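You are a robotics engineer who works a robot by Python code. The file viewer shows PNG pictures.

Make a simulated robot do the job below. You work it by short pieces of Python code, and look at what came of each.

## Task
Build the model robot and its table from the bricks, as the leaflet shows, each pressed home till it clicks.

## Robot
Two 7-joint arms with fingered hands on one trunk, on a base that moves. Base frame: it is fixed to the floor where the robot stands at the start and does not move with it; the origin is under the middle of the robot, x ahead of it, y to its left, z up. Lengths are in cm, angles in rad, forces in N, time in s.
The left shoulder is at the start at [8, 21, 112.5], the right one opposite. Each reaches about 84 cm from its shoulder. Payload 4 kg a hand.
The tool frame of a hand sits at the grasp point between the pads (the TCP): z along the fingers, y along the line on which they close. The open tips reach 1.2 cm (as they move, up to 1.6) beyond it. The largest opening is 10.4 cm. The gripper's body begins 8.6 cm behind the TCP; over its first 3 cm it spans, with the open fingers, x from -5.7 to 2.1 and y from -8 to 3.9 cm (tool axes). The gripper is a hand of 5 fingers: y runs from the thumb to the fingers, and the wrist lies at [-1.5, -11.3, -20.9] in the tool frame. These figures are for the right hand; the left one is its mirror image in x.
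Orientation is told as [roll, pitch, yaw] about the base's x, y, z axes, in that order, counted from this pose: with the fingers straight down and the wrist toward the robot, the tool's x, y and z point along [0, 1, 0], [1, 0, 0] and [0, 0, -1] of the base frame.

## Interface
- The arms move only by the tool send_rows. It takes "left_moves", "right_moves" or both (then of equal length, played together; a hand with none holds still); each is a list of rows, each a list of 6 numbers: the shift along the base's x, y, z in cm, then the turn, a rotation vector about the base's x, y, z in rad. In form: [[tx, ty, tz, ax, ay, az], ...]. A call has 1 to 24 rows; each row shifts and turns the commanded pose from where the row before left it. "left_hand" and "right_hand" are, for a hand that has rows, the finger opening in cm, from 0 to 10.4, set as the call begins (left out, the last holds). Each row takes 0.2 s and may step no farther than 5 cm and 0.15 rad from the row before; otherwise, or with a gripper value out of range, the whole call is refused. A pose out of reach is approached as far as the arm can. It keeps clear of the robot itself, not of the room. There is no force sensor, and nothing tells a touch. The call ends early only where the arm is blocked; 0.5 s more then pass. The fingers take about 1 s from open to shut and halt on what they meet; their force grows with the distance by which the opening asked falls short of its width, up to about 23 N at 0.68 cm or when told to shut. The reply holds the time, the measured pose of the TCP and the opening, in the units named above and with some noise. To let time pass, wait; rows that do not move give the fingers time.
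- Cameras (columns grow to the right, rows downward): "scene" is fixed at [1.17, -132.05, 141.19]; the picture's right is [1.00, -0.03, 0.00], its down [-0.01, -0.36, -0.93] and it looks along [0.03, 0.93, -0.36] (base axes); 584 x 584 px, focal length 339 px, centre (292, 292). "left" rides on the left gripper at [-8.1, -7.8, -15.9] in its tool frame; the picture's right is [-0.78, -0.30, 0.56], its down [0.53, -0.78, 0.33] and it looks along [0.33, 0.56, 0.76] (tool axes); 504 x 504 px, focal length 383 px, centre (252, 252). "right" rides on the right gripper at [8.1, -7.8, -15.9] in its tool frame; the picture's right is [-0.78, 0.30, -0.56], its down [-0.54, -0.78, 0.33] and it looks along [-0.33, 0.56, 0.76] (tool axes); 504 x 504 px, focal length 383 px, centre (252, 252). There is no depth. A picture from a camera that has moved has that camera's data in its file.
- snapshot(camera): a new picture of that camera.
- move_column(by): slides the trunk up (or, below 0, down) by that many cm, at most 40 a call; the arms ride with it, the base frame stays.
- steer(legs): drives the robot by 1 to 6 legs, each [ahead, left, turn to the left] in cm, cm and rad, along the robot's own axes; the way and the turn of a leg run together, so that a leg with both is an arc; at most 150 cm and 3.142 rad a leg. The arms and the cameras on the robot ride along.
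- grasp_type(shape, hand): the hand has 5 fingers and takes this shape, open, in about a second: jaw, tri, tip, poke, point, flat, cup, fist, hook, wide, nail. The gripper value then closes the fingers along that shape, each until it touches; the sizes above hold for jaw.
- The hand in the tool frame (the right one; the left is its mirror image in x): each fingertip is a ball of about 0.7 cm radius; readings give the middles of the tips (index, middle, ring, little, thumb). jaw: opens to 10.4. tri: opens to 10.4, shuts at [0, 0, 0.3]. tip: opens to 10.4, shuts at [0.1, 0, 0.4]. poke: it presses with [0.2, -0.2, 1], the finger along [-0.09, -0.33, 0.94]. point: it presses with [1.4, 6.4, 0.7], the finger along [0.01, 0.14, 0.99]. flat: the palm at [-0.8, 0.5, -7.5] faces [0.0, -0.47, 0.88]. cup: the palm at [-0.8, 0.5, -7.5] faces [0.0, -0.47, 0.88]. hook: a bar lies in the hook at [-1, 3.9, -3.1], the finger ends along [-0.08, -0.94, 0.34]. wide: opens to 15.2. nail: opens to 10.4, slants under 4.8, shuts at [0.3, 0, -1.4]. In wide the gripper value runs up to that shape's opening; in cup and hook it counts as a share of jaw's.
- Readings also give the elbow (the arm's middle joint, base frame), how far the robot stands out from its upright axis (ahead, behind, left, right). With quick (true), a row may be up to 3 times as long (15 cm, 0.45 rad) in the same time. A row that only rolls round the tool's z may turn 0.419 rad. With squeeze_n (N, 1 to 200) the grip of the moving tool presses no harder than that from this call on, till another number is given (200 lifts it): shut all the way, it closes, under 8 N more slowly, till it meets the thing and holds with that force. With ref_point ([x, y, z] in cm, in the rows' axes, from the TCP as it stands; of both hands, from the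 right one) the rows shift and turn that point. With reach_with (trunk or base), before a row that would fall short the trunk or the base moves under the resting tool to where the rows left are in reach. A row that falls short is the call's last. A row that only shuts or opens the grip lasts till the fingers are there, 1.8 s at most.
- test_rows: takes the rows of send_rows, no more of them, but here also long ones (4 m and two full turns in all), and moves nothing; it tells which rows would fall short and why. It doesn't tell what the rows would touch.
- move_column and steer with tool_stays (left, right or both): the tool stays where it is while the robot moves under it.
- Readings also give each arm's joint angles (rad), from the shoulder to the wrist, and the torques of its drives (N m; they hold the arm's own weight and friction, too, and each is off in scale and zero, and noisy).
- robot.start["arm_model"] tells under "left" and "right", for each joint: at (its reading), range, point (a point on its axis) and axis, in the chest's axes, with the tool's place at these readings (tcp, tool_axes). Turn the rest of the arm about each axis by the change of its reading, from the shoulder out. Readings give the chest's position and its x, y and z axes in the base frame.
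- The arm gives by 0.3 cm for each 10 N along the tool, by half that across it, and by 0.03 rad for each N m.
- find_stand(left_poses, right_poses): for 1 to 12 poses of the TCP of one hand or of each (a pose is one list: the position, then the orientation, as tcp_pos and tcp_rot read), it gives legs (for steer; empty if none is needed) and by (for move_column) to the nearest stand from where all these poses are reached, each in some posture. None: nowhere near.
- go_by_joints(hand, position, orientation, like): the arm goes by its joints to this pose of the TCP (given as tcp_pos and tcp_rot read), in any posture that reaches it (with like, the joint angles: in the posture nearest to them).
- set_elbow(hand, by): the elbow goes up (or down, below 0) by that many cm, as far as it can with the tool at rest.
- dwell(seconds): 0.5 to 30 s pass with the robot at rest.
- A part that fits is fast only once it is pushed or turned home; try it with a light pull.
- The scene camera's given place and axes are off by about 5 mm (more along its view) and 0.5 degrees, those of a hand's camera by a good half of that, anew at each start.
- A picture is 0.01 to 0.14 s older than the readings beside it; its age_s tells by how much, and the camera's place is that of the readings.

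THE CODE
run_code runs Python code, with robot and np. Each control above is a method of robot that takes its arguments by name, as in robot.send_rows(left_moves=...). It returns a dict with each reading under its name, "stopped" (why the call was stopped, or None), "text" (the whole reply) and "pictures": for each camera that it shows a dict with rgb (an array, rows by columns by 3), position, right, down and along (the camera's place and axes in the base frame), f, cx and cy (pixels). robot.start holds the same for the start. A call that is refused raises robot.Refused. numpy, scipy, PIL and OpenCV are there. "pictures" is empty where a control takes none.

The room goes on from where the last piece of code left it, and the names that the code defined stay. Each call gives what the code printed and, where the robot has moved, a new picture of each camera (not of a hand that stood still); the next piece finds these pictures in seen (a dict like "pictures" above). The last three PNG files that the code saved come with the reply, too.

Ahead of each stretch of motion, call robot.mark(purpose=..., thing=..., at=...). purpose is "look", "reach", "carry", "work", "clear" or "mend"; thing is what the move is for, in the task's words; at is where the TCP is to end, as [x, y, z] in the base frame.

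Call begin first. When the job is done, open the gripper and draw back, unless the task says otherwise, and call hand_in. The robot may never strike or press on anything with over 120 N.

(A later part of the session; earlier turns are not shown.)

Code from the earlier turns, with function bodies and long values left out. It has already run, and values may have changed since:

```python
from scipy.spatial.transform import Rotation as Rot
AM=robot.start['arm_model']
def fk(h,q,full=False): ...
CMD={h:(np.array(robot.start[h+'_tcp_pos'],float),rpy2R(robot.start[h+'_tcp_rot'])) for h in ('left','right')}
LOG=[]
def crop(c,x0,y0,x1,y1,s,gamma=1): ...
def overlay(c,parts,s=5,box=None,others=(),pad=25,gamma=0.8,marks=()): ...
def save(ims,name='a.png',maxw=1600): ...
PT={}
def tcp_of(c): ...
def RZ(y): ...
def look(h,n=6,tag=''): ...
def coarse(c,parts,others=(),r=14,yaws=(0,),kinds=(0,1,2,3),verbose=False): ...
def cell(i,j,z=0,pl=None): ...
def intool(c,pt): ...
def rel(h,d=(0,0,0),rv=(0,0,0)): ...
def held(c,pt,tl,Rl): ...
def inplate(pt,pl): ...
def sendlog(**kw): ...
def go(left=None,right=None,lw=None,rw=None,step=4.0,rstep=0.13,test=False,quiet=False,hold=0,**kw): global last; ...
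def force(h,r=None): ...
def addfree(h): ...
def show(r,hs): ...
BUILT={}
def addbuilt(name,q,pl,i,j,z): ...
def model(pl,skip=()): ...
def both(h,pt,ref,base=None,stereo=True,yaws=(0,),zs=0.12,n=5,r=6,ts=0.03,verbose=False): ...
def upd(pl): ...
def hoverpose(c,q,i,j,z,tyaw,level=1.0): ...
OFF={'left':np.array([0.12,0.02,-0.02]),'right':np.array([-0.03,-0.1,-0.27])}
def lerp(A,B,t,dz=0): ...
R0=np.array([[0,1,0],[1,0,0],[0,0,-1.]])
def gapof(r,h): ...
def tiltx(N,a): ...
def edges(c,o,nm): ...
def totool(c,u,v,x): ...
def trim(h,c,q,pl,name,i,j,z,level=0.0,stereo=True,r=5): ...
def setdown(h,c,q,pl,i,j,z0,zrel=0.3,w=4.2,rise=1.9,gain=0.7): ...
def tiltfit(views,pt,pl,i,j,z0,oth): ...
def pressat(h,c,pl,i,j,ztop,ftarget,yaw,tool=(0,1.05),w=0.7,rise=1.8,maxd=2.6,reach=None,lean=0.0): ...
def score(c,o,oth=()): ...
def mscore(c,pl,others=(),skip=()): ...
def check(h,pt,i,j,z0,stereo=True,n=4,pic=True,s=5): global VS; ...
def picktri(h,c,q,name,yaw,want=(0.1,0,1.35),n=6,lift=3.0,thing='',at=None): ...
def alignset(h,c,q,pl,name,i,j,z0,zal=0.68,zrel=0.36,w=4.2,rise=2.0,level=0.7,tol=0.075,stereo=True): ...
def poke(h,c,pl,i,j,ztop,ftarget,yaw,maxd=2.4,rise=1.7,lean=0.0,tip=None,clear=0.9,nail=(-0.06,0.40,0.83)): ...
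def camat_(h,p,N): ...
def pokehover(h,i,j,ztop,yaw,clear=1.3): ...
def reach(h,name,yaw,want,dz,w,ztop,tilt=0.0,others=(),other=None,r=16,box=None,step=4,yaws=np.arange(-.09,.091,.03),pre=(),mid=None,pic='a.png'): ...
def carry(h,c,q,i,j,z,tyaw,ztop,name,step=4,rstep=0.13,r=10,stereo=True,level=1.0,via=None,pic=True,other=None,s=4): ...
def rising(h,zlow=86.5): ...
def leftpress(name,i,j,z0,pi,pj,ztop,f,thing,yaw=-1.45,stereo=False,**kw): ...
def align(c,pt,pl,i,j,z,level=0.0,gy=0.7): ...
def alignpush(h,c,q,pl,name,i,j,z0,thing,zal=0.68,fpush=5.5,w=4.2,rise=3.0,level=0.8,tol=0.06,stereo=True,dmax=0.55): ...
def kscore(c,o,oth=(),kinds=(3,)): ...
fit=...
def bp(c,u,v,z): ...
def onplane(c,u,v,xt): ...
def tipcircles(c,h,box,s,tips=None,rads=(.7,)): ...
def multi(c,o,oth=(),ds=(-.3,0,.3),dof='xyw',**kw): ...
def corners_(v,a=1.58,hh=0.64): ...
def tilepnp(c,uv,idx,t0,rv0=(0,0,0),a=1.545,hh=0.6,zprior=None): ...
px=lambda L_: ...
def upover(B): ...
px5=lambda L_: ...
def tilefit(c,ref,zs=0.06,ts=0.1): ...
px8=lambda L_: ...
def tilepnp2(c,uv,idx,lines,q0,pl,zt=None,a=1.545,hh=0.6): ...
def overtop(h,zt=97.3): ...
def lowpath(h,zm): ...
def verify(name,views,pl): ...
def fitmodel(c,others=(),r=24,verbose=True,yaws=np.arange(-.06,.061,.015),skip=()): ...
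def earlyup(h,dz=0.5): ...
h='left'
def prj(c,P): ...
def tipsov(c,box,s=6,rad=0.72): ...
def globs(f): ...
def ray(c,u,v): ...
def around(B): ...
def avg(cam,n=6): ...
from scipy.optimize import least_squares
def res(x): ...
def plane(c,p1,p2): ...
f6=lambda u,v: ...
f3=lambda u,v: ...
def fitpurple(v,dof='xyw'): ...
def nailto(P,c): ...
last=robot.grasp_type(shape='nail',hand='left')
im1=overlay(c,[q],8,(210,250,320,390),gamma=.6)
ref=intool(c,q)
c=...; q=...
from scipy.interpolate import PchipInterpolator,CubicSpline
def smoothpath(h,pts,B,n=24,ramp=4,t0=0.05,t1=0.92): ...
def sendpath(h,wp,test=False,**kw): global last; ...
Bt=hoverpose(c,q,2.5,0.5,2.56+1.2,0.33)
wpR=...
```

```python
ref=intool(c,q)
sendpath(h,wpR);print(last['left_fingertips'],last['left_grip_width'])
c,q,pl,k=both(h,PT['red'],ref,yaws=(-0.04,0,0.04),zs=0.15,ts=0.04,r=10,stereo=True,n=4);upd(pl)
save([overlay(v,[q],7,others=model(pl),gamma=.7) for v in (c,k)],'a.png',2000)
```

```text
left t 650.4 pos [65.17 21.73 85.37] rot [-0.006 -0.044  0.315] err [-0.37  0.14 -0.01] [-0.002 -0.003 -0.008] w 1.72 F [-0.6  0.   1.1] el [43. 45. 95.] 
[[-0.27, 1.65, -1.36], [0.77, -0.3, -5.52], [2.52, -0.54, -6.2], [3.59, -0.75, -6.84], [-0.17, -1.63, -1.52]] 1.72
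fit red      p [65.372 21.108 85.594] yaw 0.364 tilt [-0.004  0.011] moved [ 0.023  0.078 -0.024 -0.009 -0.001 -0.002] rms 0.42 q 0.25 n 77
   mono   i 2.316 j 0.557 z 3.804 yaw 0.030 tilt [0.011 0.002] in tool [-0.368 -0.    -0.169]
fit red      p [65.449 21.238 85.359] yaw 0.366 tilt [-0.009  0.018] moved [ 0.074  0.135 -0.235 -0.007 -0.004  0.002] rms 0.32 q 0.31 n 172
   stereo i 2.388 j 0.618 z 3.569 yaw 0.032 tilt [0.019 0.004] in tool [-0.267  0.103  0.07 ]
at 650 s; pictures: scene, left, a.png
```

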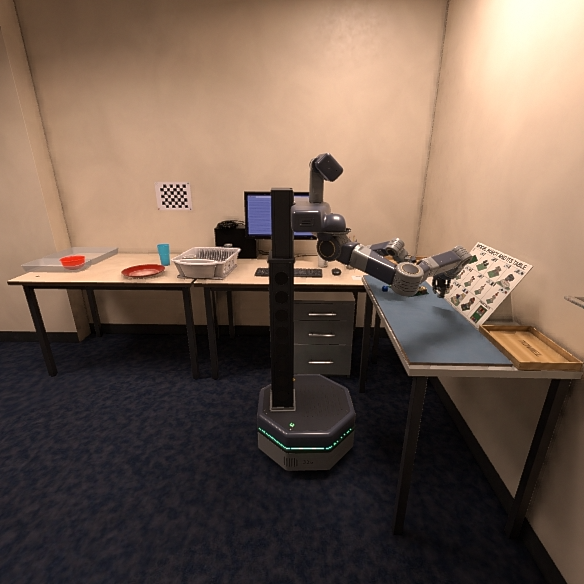

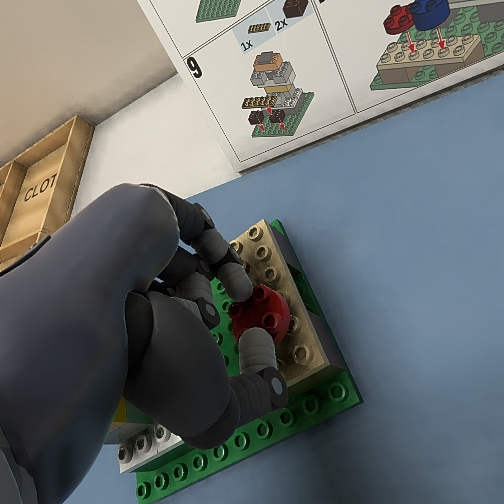

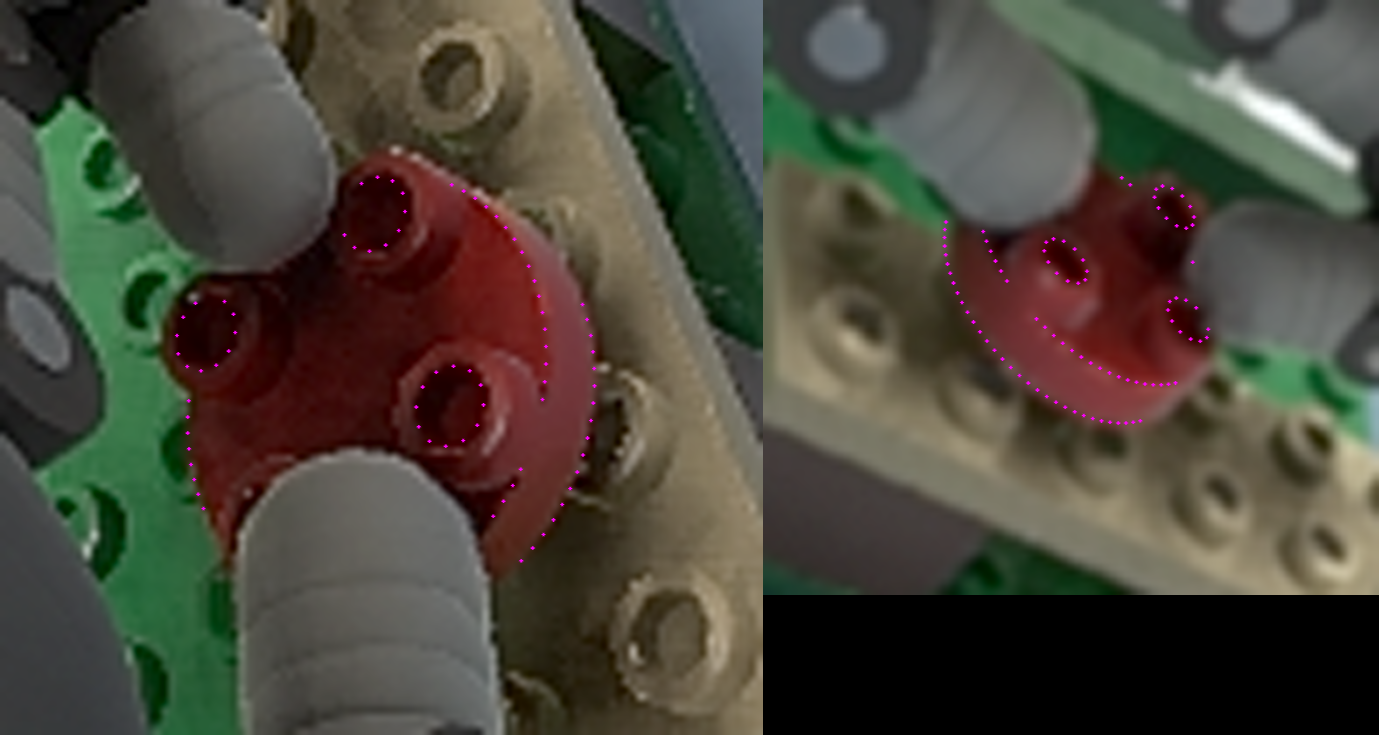

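```python
save([crop(c,340,0,504,110,10,gamma=1.0)],'a.png',2000)
v=LOG[346];save([crop(v,150,0,340,170,9,gamma=1.0)],'b.png',2000)
```

```text
at 650 s; pictures: a.png, b.png
```

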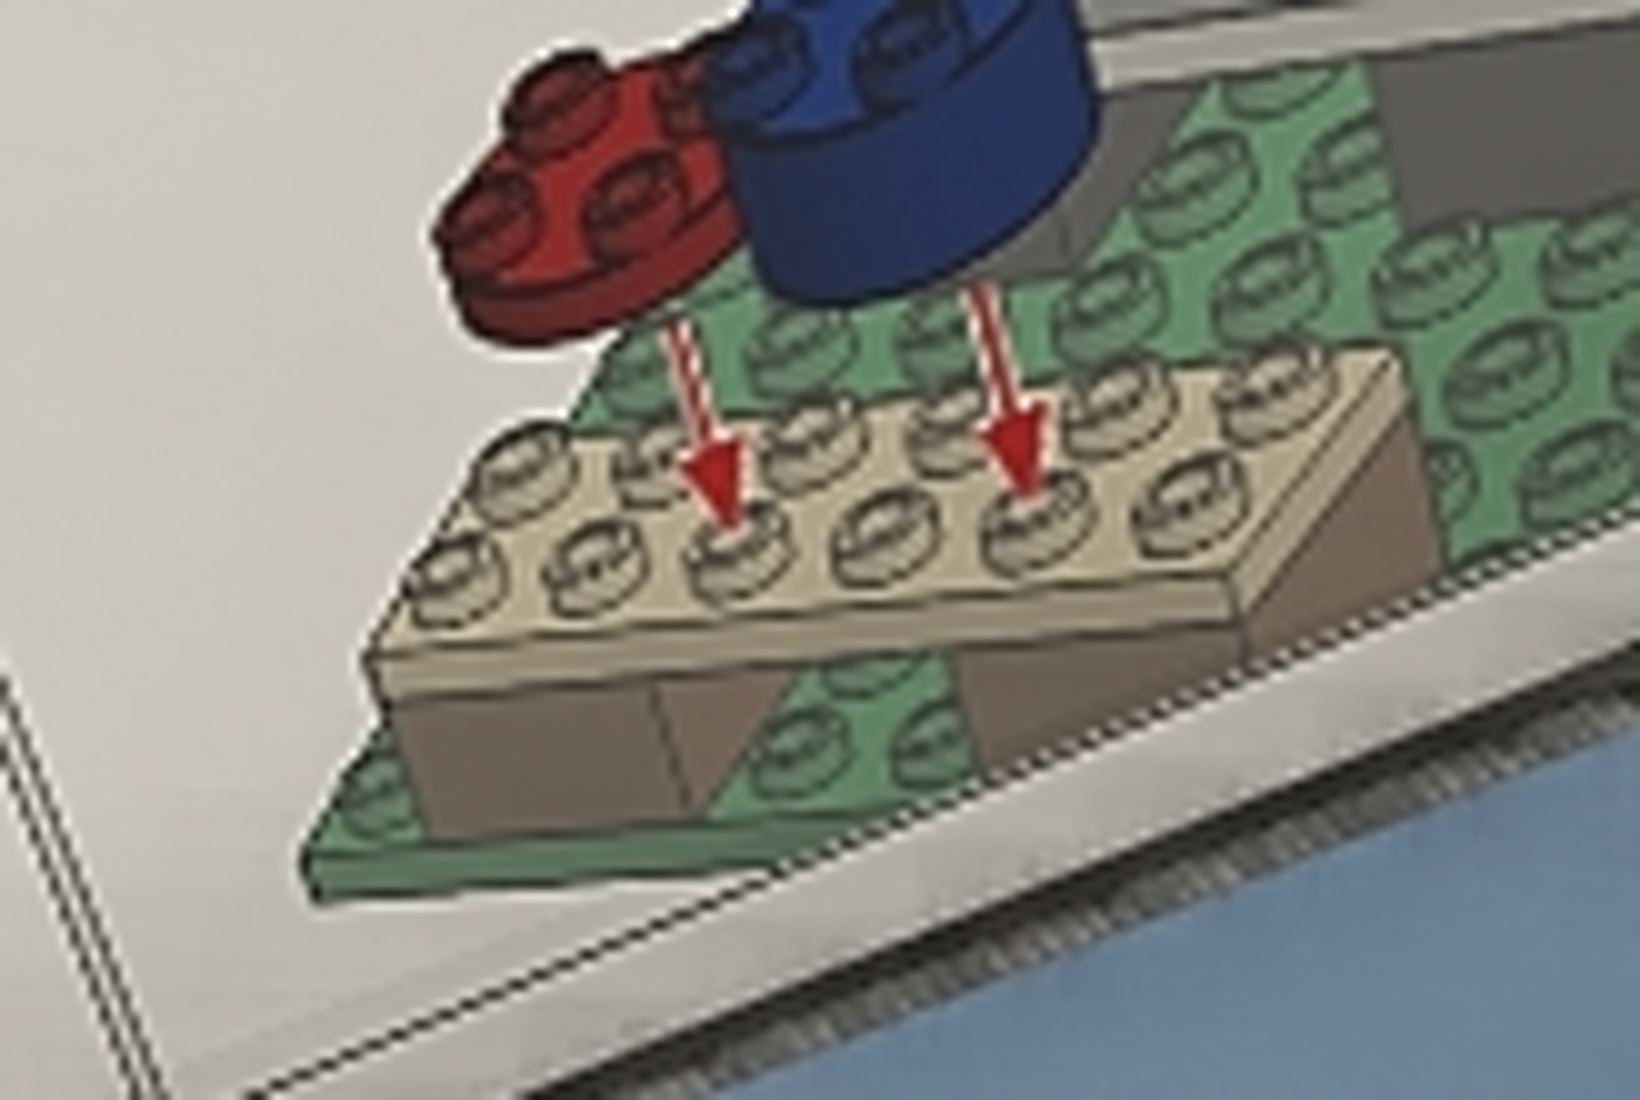

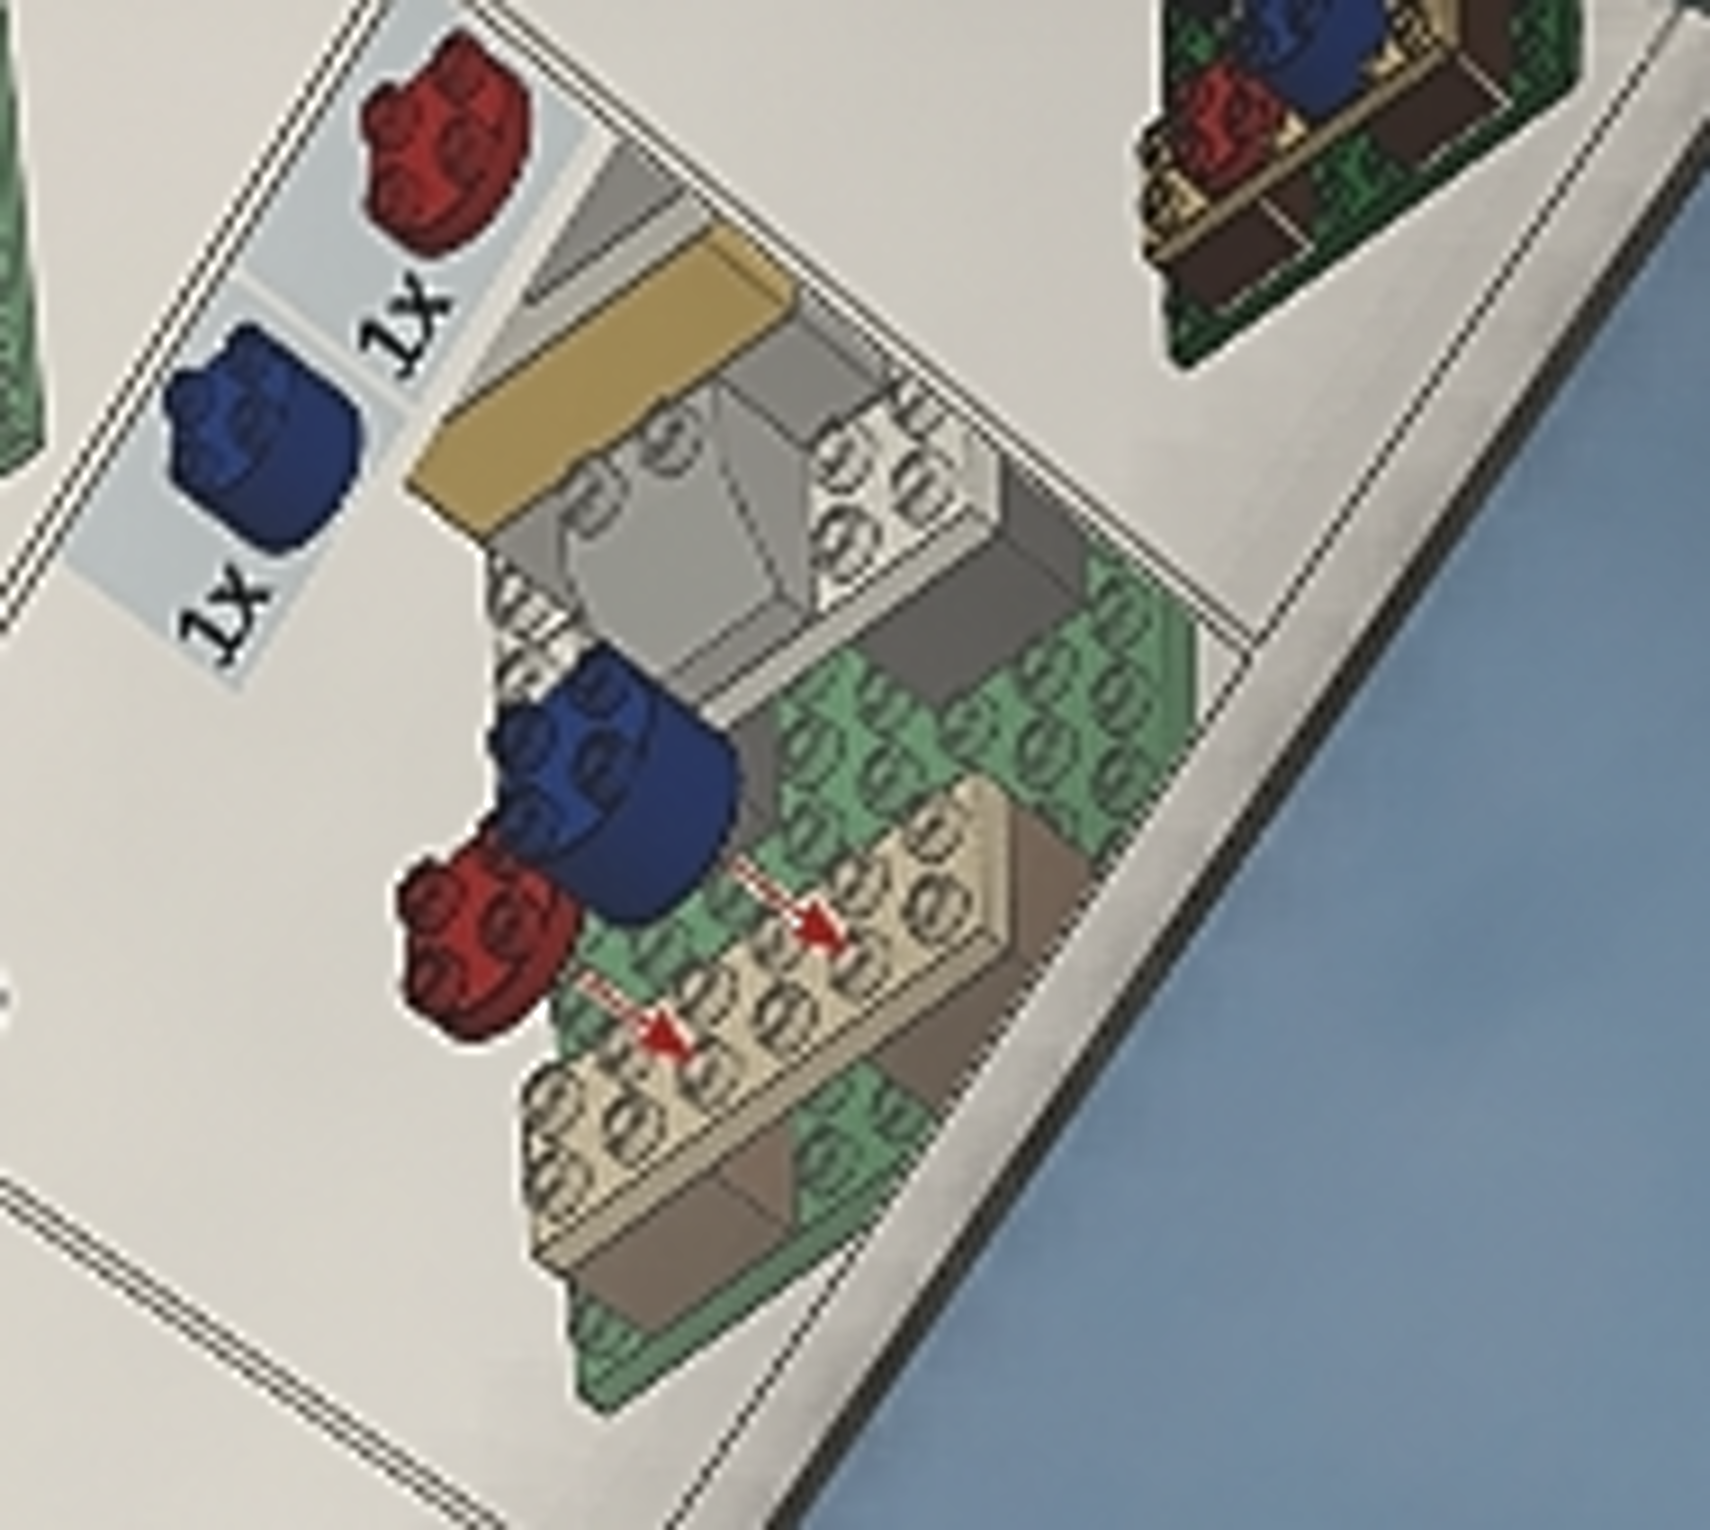

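```python
PT['red'].R=q.R.copy()
c,q,pl,k=trim(h,c,q,pl,'red',2.5,0.5,2.56+0.62,level=0.5,stereo=True)
save([overlay(v,[q],7,others=model(pl),gamma=.7) for v in (c,k)],'a.png',2000)
```

```text
left t 650.9 pos [65.36 21.51 84.8 ] rot [ 0.006 -0.037  0.298] err [-0.41  0.04 -0.19] [-0.001  0.002 -0.002] w 1.72 F [-0.7  0.2  0.9] el [43. 45. 95.] 
fit red      p [65.431 21.299 84.984] yaw 0.351 tilt [0.002 0.007] moved [ 0.036  0.054 -0.002 -0.001 -0.001  0.005] rms 0.29 q 0.39 n 77
   mono   i 2.478 j 0.545 z 3.133 yaw 0.022 tilt [ 0.006 -0.002] in tool [-0.28   0.123  0.073]
fit red      p [65.427 21.28  85.012] yaw 0.350 tilt [0.001 0.011] moved [-0.005 -0.016  0.028 -0.004 -0.002 -0.002] rms 0.30 q 0.35 n 158
   stereo i 2.472 j 0.534 z 3.161 yaw 0.020 tilt [ 0.01  -0.002] in tool [-0.297  0.115  0.044]
at 651 s; pictures: scene, left, a.png
```

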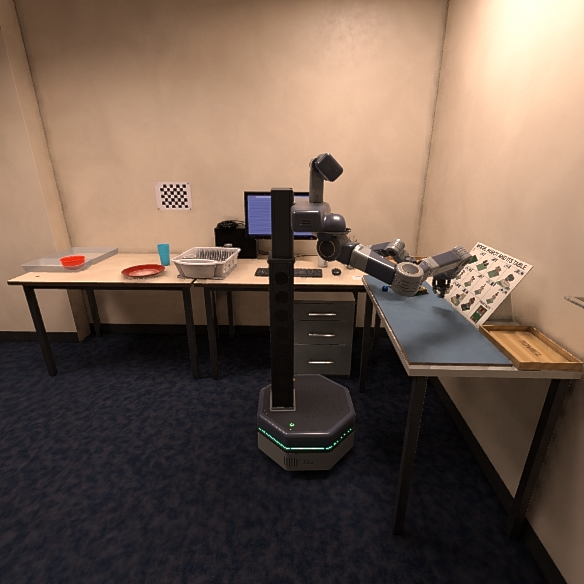

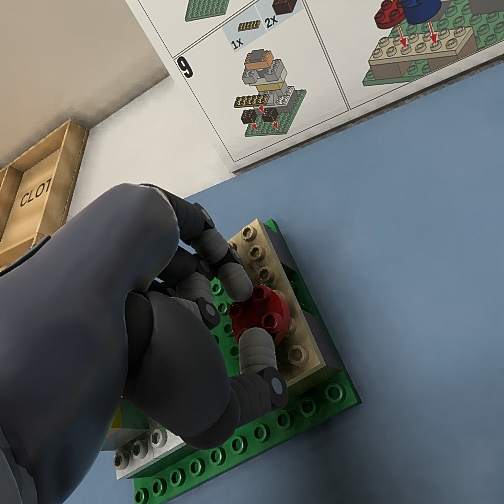

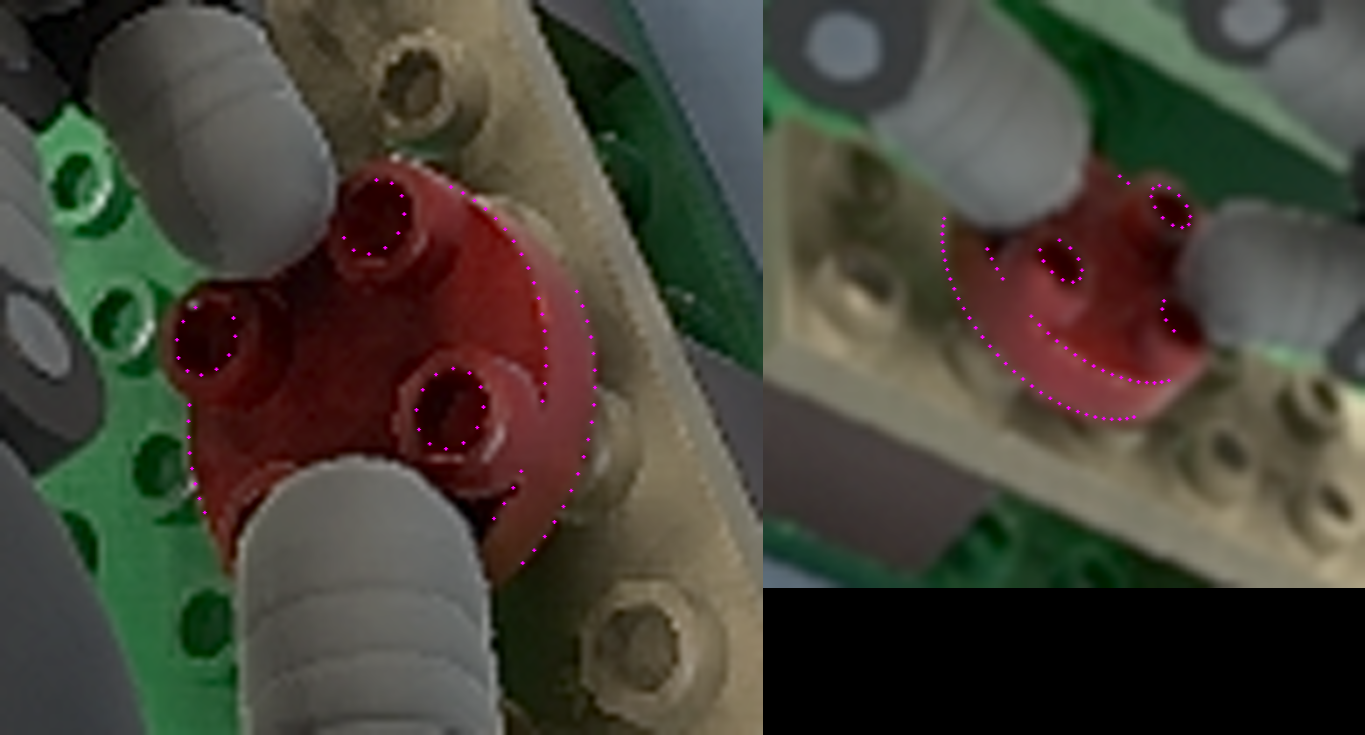

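```python
PT['red'].R=q.R.copy()
d=inplate(q,pl);W=align(c,q,pl,d['i']+0.7*(2.5-d['i']),d['j']+0.7*(0.5-d['j']),2.56+0.28)
go(left=[W],step=0.35,hold=0);print(force(h),last['left_fingertips'])
ref=intool(c,q);c,q,pl,k=both(h,PT['red'],ref,zs=0.1,ts=0.03,r=4,stereo=True,n=4);upd(pl)
save([overlay(v,[q],7,others=model(pl),gamma=.7) for v in (c,k)],'a.png',2000)
```

```text
left t 651.6 pos [65.46 21.42 84.59] rot [ 0.009 -0.044  0.283] err [-0.36 -0.03 -0.08] [ 0.004 -0.004 -0.003] w 1.69 F [-1.7 -0.7  3.1] el [43. 45. 95.] 
[-1.7 -0.7  3.1] [[-0.27, 1.65, -1.36], [0.77, -0.3, -5.52], [2.52, -0.54, -6.2], [3.59, -0.75, -6.84], [-0.25, -1.66, -1.52]]
fit red      p [65.483 21.238 84.742] yaw 0.343 tilt [-0.005  0.01 ] moved [ 0.056 -0.011  0.005  0.002 -0.     0.006] rms 0.33 q 0.34 n 76
   mono   i 2.505 j 0.475 z 2.887 yaw 0.007 tilt [0.011 0.003] in tool [-0.305  0.119  0.039]
fit red      p [65.455 21.194 84.812] yaw 0.340 tilt [-0.005  0.012] moved [-0.028 -0.043  0.07  -0.003 -0.    -0.003] rms 0.31 q 0.32 n 156
   stereo i 2.480 j 0.455 z 2.958 yaw 0.004 tilt [0.014 0.003] in tool [-0.339  0.083 -0.033]
at 652 s; pictures: scene, a.png
```

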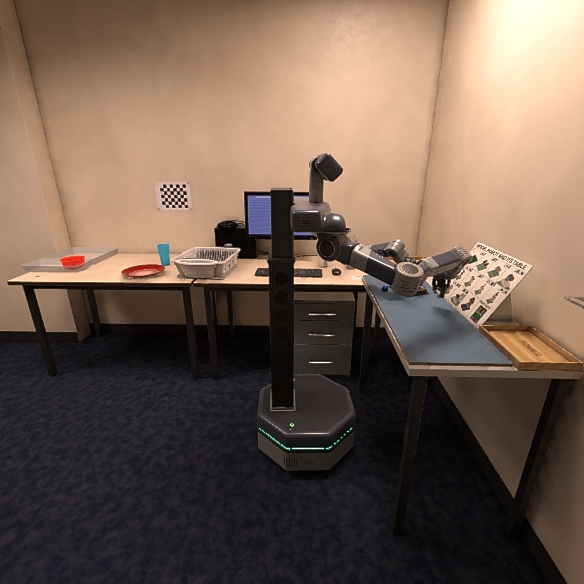

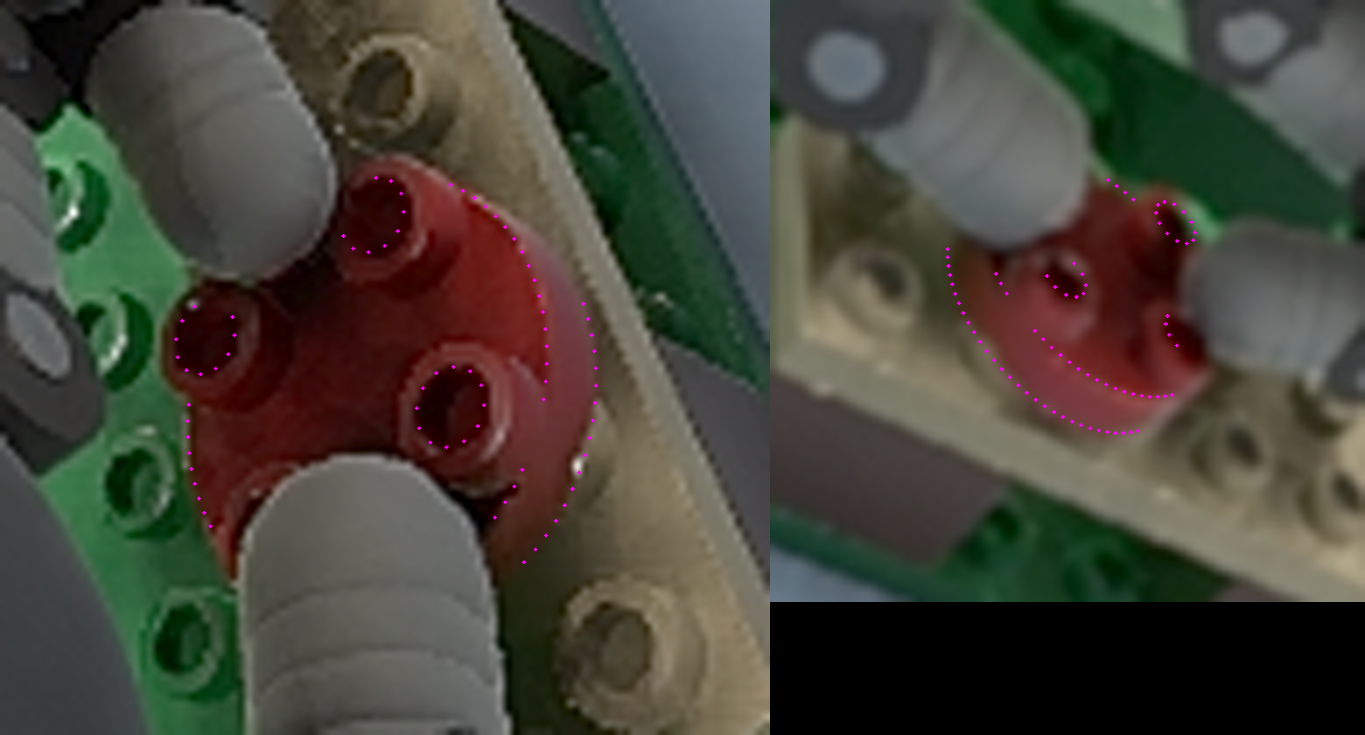

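```python
robot.mark(purpose='clear',thing='red round plate',at=[65.5,21.4,87.8])
go(left=[rel(h,(0,0,0.08))],lw=2.5,squeeze_n=200,step=0.3)
go(left=[rel(h,(0,0,0.8)),(CMD[h][0]+[0,0,3.1],RZ(0.33))],step=1.1)
c,q,pl,z_=check(h,PT['red'],2.5,0.5,2.56,stereo=True,s=7)
print(z_)
```

```text
left t 652.7 pos [65.51 21.4  84.56] rot [ 0.007 -0.041  0.283] err [-0.31 -0.05 -0.19] [ 0.001 -0.001 -0.003] w 2.55 F [0.  0.2 1.3] el [43. 45. 95.] 
left t 654.0 pos [65.45 21.5  87.83] rot [0.004 0.002 0.325] err [-0.37  0.05 -0.02] [ 0.003  0.003 -0.005] w 2.55 F [-0.9 -0.1  1.3] el [44. 45. 96.] 
   base(right) [64.76 27.71 81.21] yaw 1.911 score [np.float64(0.39), np.float64(0.39), np.float64(0.39)]
   base(left) [65.05 27.78 81.21] yaw 1.908 score [np.float64(0.44), np.float64(0.44), np.float64(0.44)]
fit red      p [65.668 21.186 84.721] yaw 0.338 tilt [-0.053 -0.029] moved [-0.007  0.001 -0.01  -0.047 -0.018 -0.   ] rms 0.35 q 0.32 n 212
    i 2.497 j 0.482 z 2.909 yaw 0.001 tilt [-0.01   0.061] 
    corners {'i1.5 j-0.5': 0.24, 'i1.5 j1.5': 0.27, 'i3.5 j-0.5': 0.43, 'i3.5 j1.5': 0.46}
0.34899999999999975
at 654 s; pictures: scene, left, a.png
```

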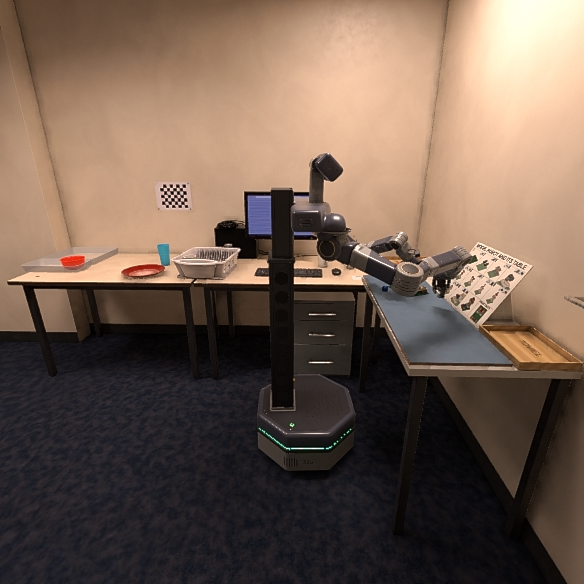

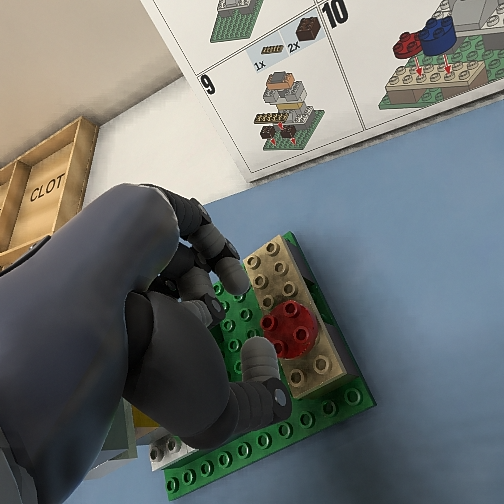

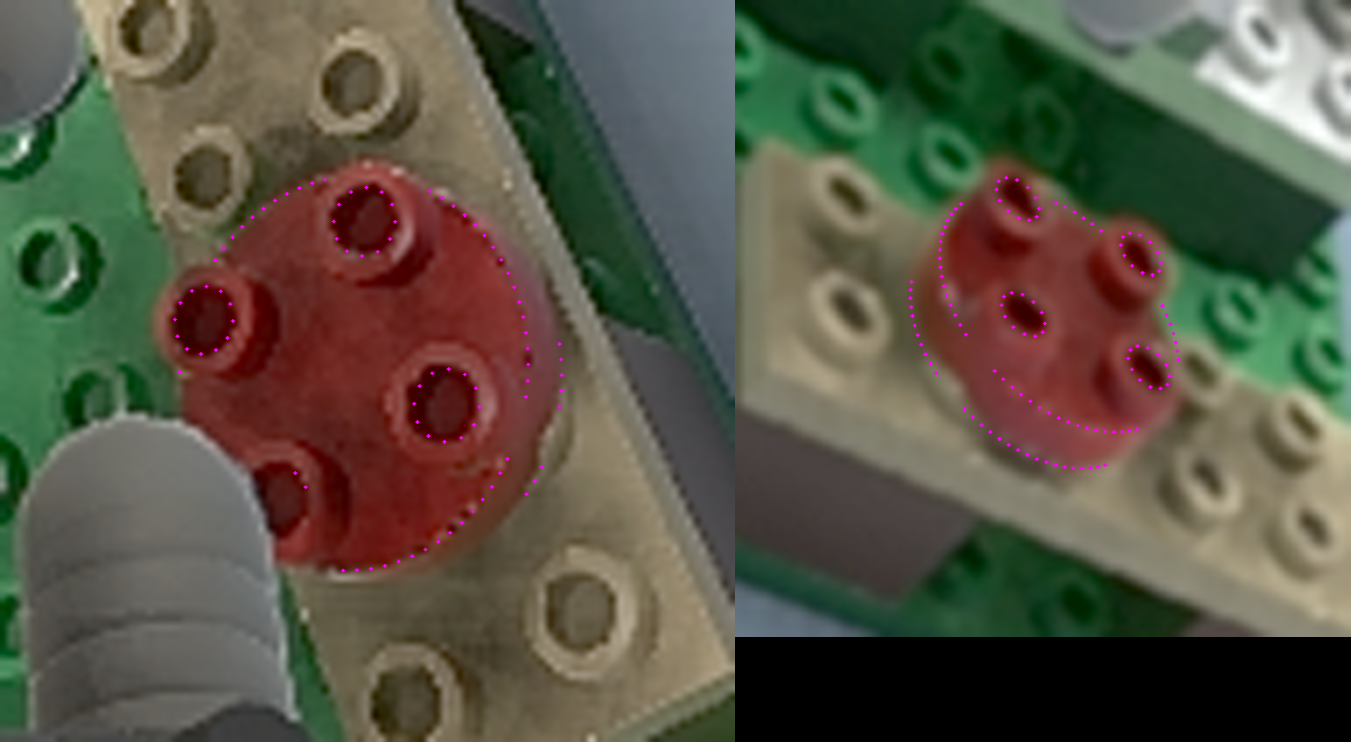

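```python
PT['red']=q.copy()
robot.mark(purpose='work',thing='red round plate',at=[float(v) for v in cell(2.5,0.5,4.3)])
last=robot.grasp_type(shape='poke',hand='left')
go(left=[pokehover(h,2.57,0.5,3.53,0.33,clear=0.9)],step=0.6,hold=1);print(last['left_fingertips']);addfree(h)
addbuilt('red',q,pl,2.5,0.5,2.56+0.33)
cl=look(h,4);pll=fitmodel(cl,[]);upd(pll)
p,M=tcp_of(cl);nn=p+M@(np.array(last['left_fingertips'][0])+[0.06,0.40,0.83]);print('nail',nn,'aim',cell(2.57,0.5,3.53,pll))
save([overlay(cl,model(pll),4,(150,180,400,480),gamma=.7)],'a.png',2000)
```

```text
left t 656.3 pos [65.28 21.22 87.38] rot [0.004 0.    0.323] err [-0.15 -0.05 -0.06] [ 0.004  0.001 -0.007] w 0.0 F [-0.3 -0.1  0.5] el [44. 45. 96.] 
[[-0.17, -0.03, 0.3], [0.83, -0.39, -4.72], [2.51, -0.75, -5.52], [3.63, -0.83, -6.24], [-0.52, -0.33, -4.04]]
   base(left) [65.01 27.78 81.2 ] yaw 1.909 score [np.float64(0.42), np.float64(0.42), np.float64(0.42)]
nail [65.563 21.29  86.224] aim [65.732 21.253 85.334]
at 656 s; pictures: scene, left, a.png
```

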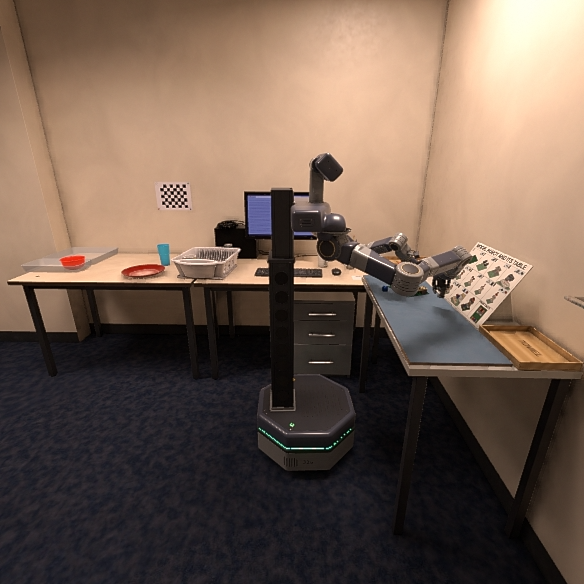

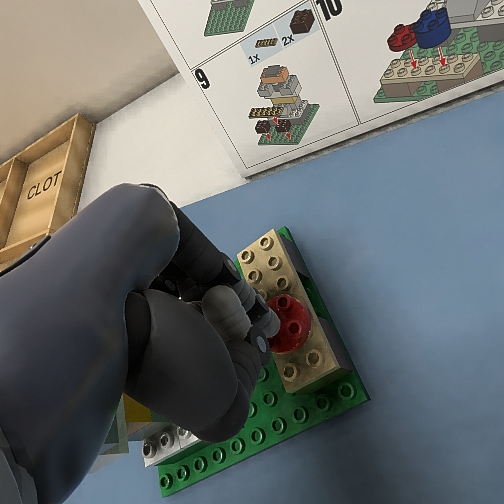

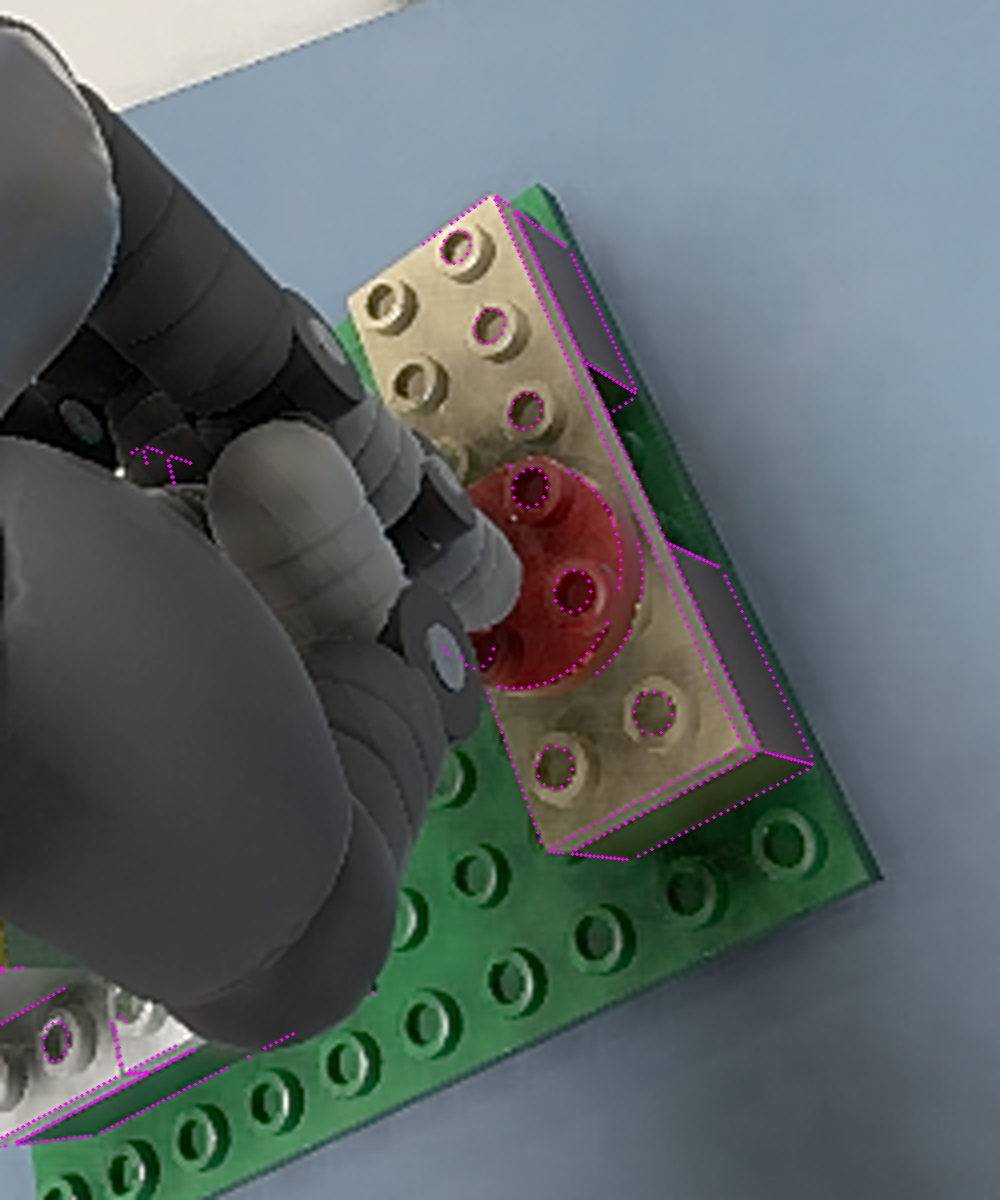

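```python
del BUILT['red']
poke('left',cl,pll,2.57,0.5,3.53,18,0.33,clear=0.6,rise=3.0)
c,q,pl,z_=check(h,PT['red'],2.5,0.5,2.56,stereo=True,s=7);print(z_)
```

```text
tip [-0.27, 0.11, 0.3]
    (0.55, 86.26, [1.9, -0.9, 8.1], [-0.17, 0.03, 0.33])
    (1.12, 86.1, [1.8, 0.4, 15.6], [-0.17, 0.03, 0.33])
    (1.32, 86.01, [2.1, 0.8, 16.4], [-0.31, -0.22, 0.24])
    (1.52, 85.98, [4.0, 1.6, 22.1], [-0.35, -0.11, 0.26])
left t 661.9 pos [65.11 21.44 88.99] rot [-0.001 -0.002  0.327] err [-0.32  0.15 -0.16] [ 0.003 -0.001 -0.006] w 0.0 F [ 0.2 -0.   0.2] el [44. 45. 97.] 
   base(right) [64.64 27.66 81.23] yaw 1.899 score [np.float64(0.42), np.float64(0.42), np.float64(0.42)]
   base(left) [64.76 27.76 81.31] yaw 1.896 score [np.float64(0.43), np.float64(0.43), np.float64(0.43)]
fit red      p [65.309 21.177 84.458] yaw 0.325 tilt [-0.012 -0.03 ] moved [-0.007  0.013 -0.006 -0.027 -0.034 -0.   ] rms 0.35 q 0.40 n 195
    i 2.508 j 0.495 z 2.553 yaw 0.000 tilt [-0.024  0.023] 
    corners {'i1.5 j-0.5': -0.08, 'i1.5 j1.5': -0.01, 'i3.5 j-0.5': -0.01, 'i3.5 j1.5': 0.07}
-0.007000000000000117
at 662 s; pictures: scene, left, a.png
```

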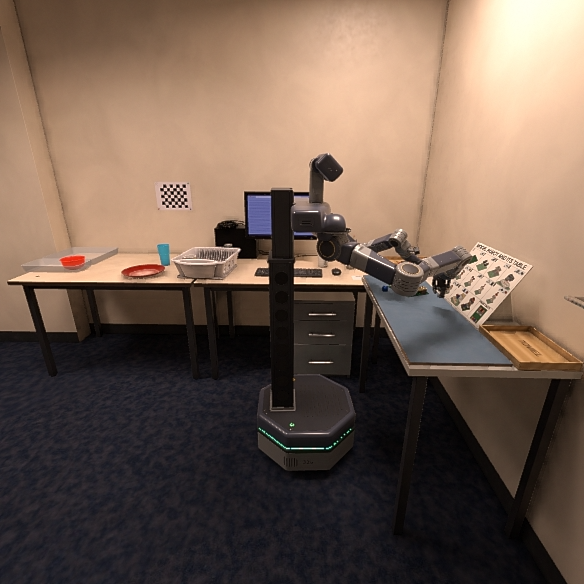

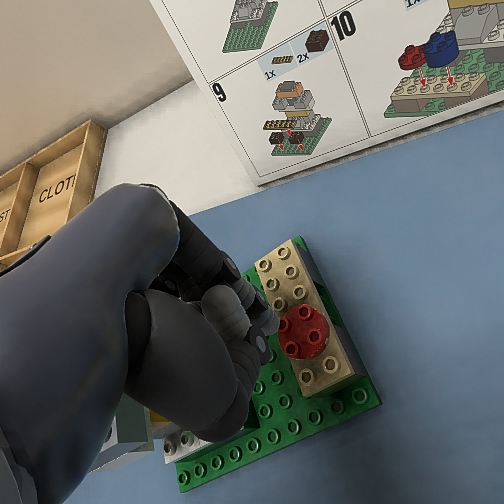

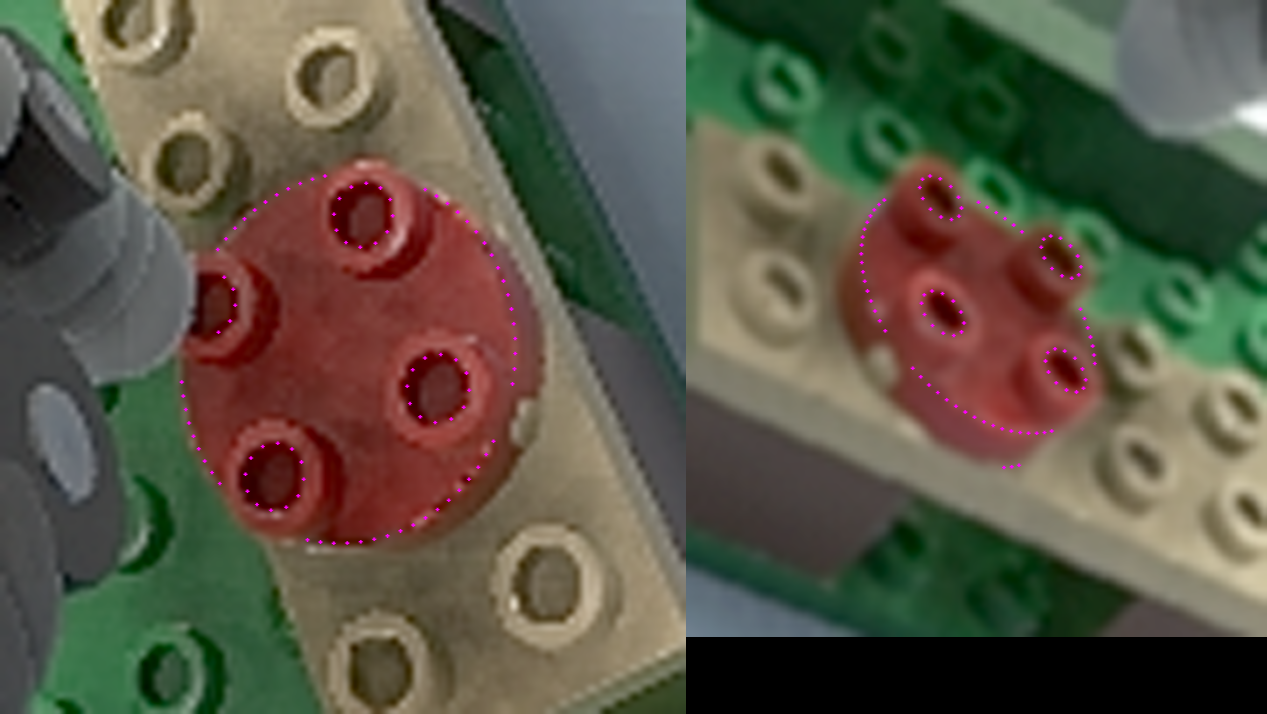

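```python
addbuilt('red',q,pl,2.5,0.5,2.56)
o=PT['blue'];yb=Rot.from_matrix(o.R).as_euler('zyx')[0];print(o.p,yb,o.h)
NB=tiltx(RZ(yb+np.pi),-0.04);wantB=np.array([-0.27,-0.02,1.28-0.08])
B=(o.p-NB@wantB+[0,0,1.6]+OFF[h]+[0.12,-0.05,0.1],NB)
wpB=smoothpath(h,[(59,19.6,88.8),(54.2,22.5,87.4),(B[0][0]-0.05,B[0][1]-1.2,B[0][2]+1.3)],B,n=9,ramp=2,t0=0.0,t1=0.85)
sendpath(h,wpB,test=True)
```

```text
[53.117 27.45  81.301] -2.042418708201768 1.92
[[-1.12 -0.5  -0.01  0.   -0.    0.06]
 [-2.25 -0.84 -0.1   0.   -0.    0.11]
 [-2.25 -0.38 -0.17  0.   -0.    0.11]
 [-2.25  0.37 -0.29  0.   -0.    0.11]
 [-2.04  1.14 -0.58  0.   -0.    0.11]
 [-1.51  1.74 -0.72  0.   -0.    0.11]
 [-0.78  2.08 -0.92  0.   -0.    0.11]
 [-0.18  1.86 -1.27  0.   -0.    0.03]
 [ 0.05  0.77 -0.91  0.    0.    0.  ]]
every row is in reach
left fingertips at the last pose, as now bent (base frame): [[53.0, 27.5, 83.8], [51.8, 27.4, 88.8], [50.2, 27.9, 89.6], [49.0, 28.2, 90.2], [53.1, 26.9, 88.2]]
at 662 s; pictures: scene
```

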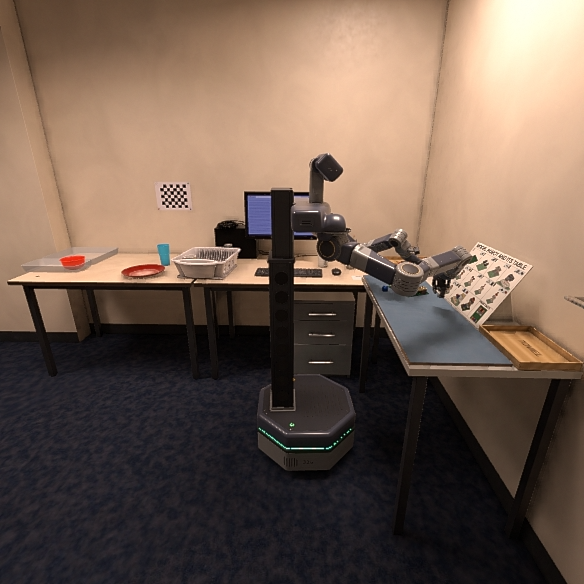

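```python
Cp=np.array(last['chest position']);Ca=np.array(last['chest axes']).T
def ikfam(h,P,N,q0,n=40,seed=0):
    lo,hi=np.array(AM[h]['range']).T;out=[];rng_=np.random.default_rng(seed)
    for it in range(n):
        qq=np.clip(np.array(q0)+rng_.normal(0,0.35,7),lo+.02,hi-.02)
        def rs(x):
            p_,M_=fk(h,x);return np.r_[Cp+Ca@p_-P,20*Rot.from_matrix(Ca@M_@N.T).as_rotvec()]
        s_1=least_squares(rs,qq,bounds=(lo,hi))
        if s_1.cost<1e-3: pts=fk(h,s_1.x,True)[2];out.append(((Cp+Ca@pts[3]).round(1),s_1.x.round(2)))
    return sorted(out,key=lambda x:-x[0][2])
p_,M_,pts=fk('left',last['left_joint angles'],True);print(Cp+Ca@p_,Cp+Ca@pts[3],last['left_elbow'])
for yw in (1.10,0.8,0.315):
    sol=ikfam('left',np.array([53,27.5,82.5]),tiltx(RZ(yw),-0.04),last['left_joint angles']);print(yw,len(sol));
    for x in sol[:2]+sol[-1:]: print('  ',x)
```

```text
[64.891 21.393 89.066] [44.298 44.579 96.812] [44.47, 44.55, 96.97]
1.1 40
   (array([ 48.7,  45.2, 114. ]), array([ 0.27,  1.6 , -1.96,  1.85,  1.2 , -1.81,  2.71]))
   (array([ 48.2,  46.3, 110.6]), array([ 0.31,  1.49, -1.87,  1.85,  1.1 , -1.92,  2.66]))
   (array([24.6, 26.5, 84. ]), array([-1.01,  0.39,  0.5 ,  1.85, -1.  , -2.01,  1.12]))
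0.8 29
   (array([ 46.3,  49.5, 106.8]), array([ 0.43,  1.37, -1.83,  1.98,  0.8 , -1.93,  2.35]))
   (array([ 45.7,  49.7, 105.1]), array([ 0.45,  1.31, -1.79,  1.98,  0.75, -1.97,  2.31]))
   (array([25.7, 33.5, 82.9]), array([-0.41,  0.26, -0.21,  1.98, -0.7 , -2.  ,  1.04]))
0.315 40
   (array([ 42.4,  55. , 106.7]), array([ 0.66,  1.36, -1.9 ,  2.15,  0.56, -1.64,  1.9 ]))
   (array([ 39.5,  55.1, 100.1]), array([ 0.73,  1.13, -1.8 ,  2.15,  0.4 , -1.75,  1.69]))
   (array([21.8, 35.8, 82.4]), array([-0.18,  0.11, -0.29,  2.15, -0.44, -1.73,  0.61]))
at 662 s; pictures: none, as the robot has not moved
```

```python
robot.mark(purpose='reach',thing='blue round brick',at=[float(v) for v in o.p-NB@wantB])
last=robot.set_elbow(hand='left',by=14);print(last['stopped'],last['left_elbow'],last['left_joint angles'],last['left_tcp_pos'],last['left_tcp_rot'],last['chest position'],CMD[h][0])
print(last['text'][:400])
```

```text
None [46.8, 48.65, 110.25] [0.391, 1.496, -1.588, 1.677, 0.845, -1.592, 1.616] [65.14, 21.44, 88.95] [-0.001, -0.002, 0.327] [12.34, 14.51, 112.48] [65.429 21.287 89.149]
t: 663.3
left_tcp_pos: [65.14, 21.44, 88.95]
left_tcp_rot: [-0.001, -0.002, 0.327]
left_grip_width: 0.0
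left_shape: poke
left_fingertips: [[-0.26, 0.02, 0.25], [0.83, -0.39, -4.72], [2.51, -0.75, -5.52], [3.63, -0.83, -6.24], [-0.52, -0.33, -4.04]]
left_joint angles: [0.391, 1.496, -1.588, 1.677, 0.845, -1.592, 1.616]
left_joint torques: [0.13, 12.0, 5.19, 1.29, -0.76, -0.14, -0.06]
left_elbow: [4
at 663 s; pictures: scene
```

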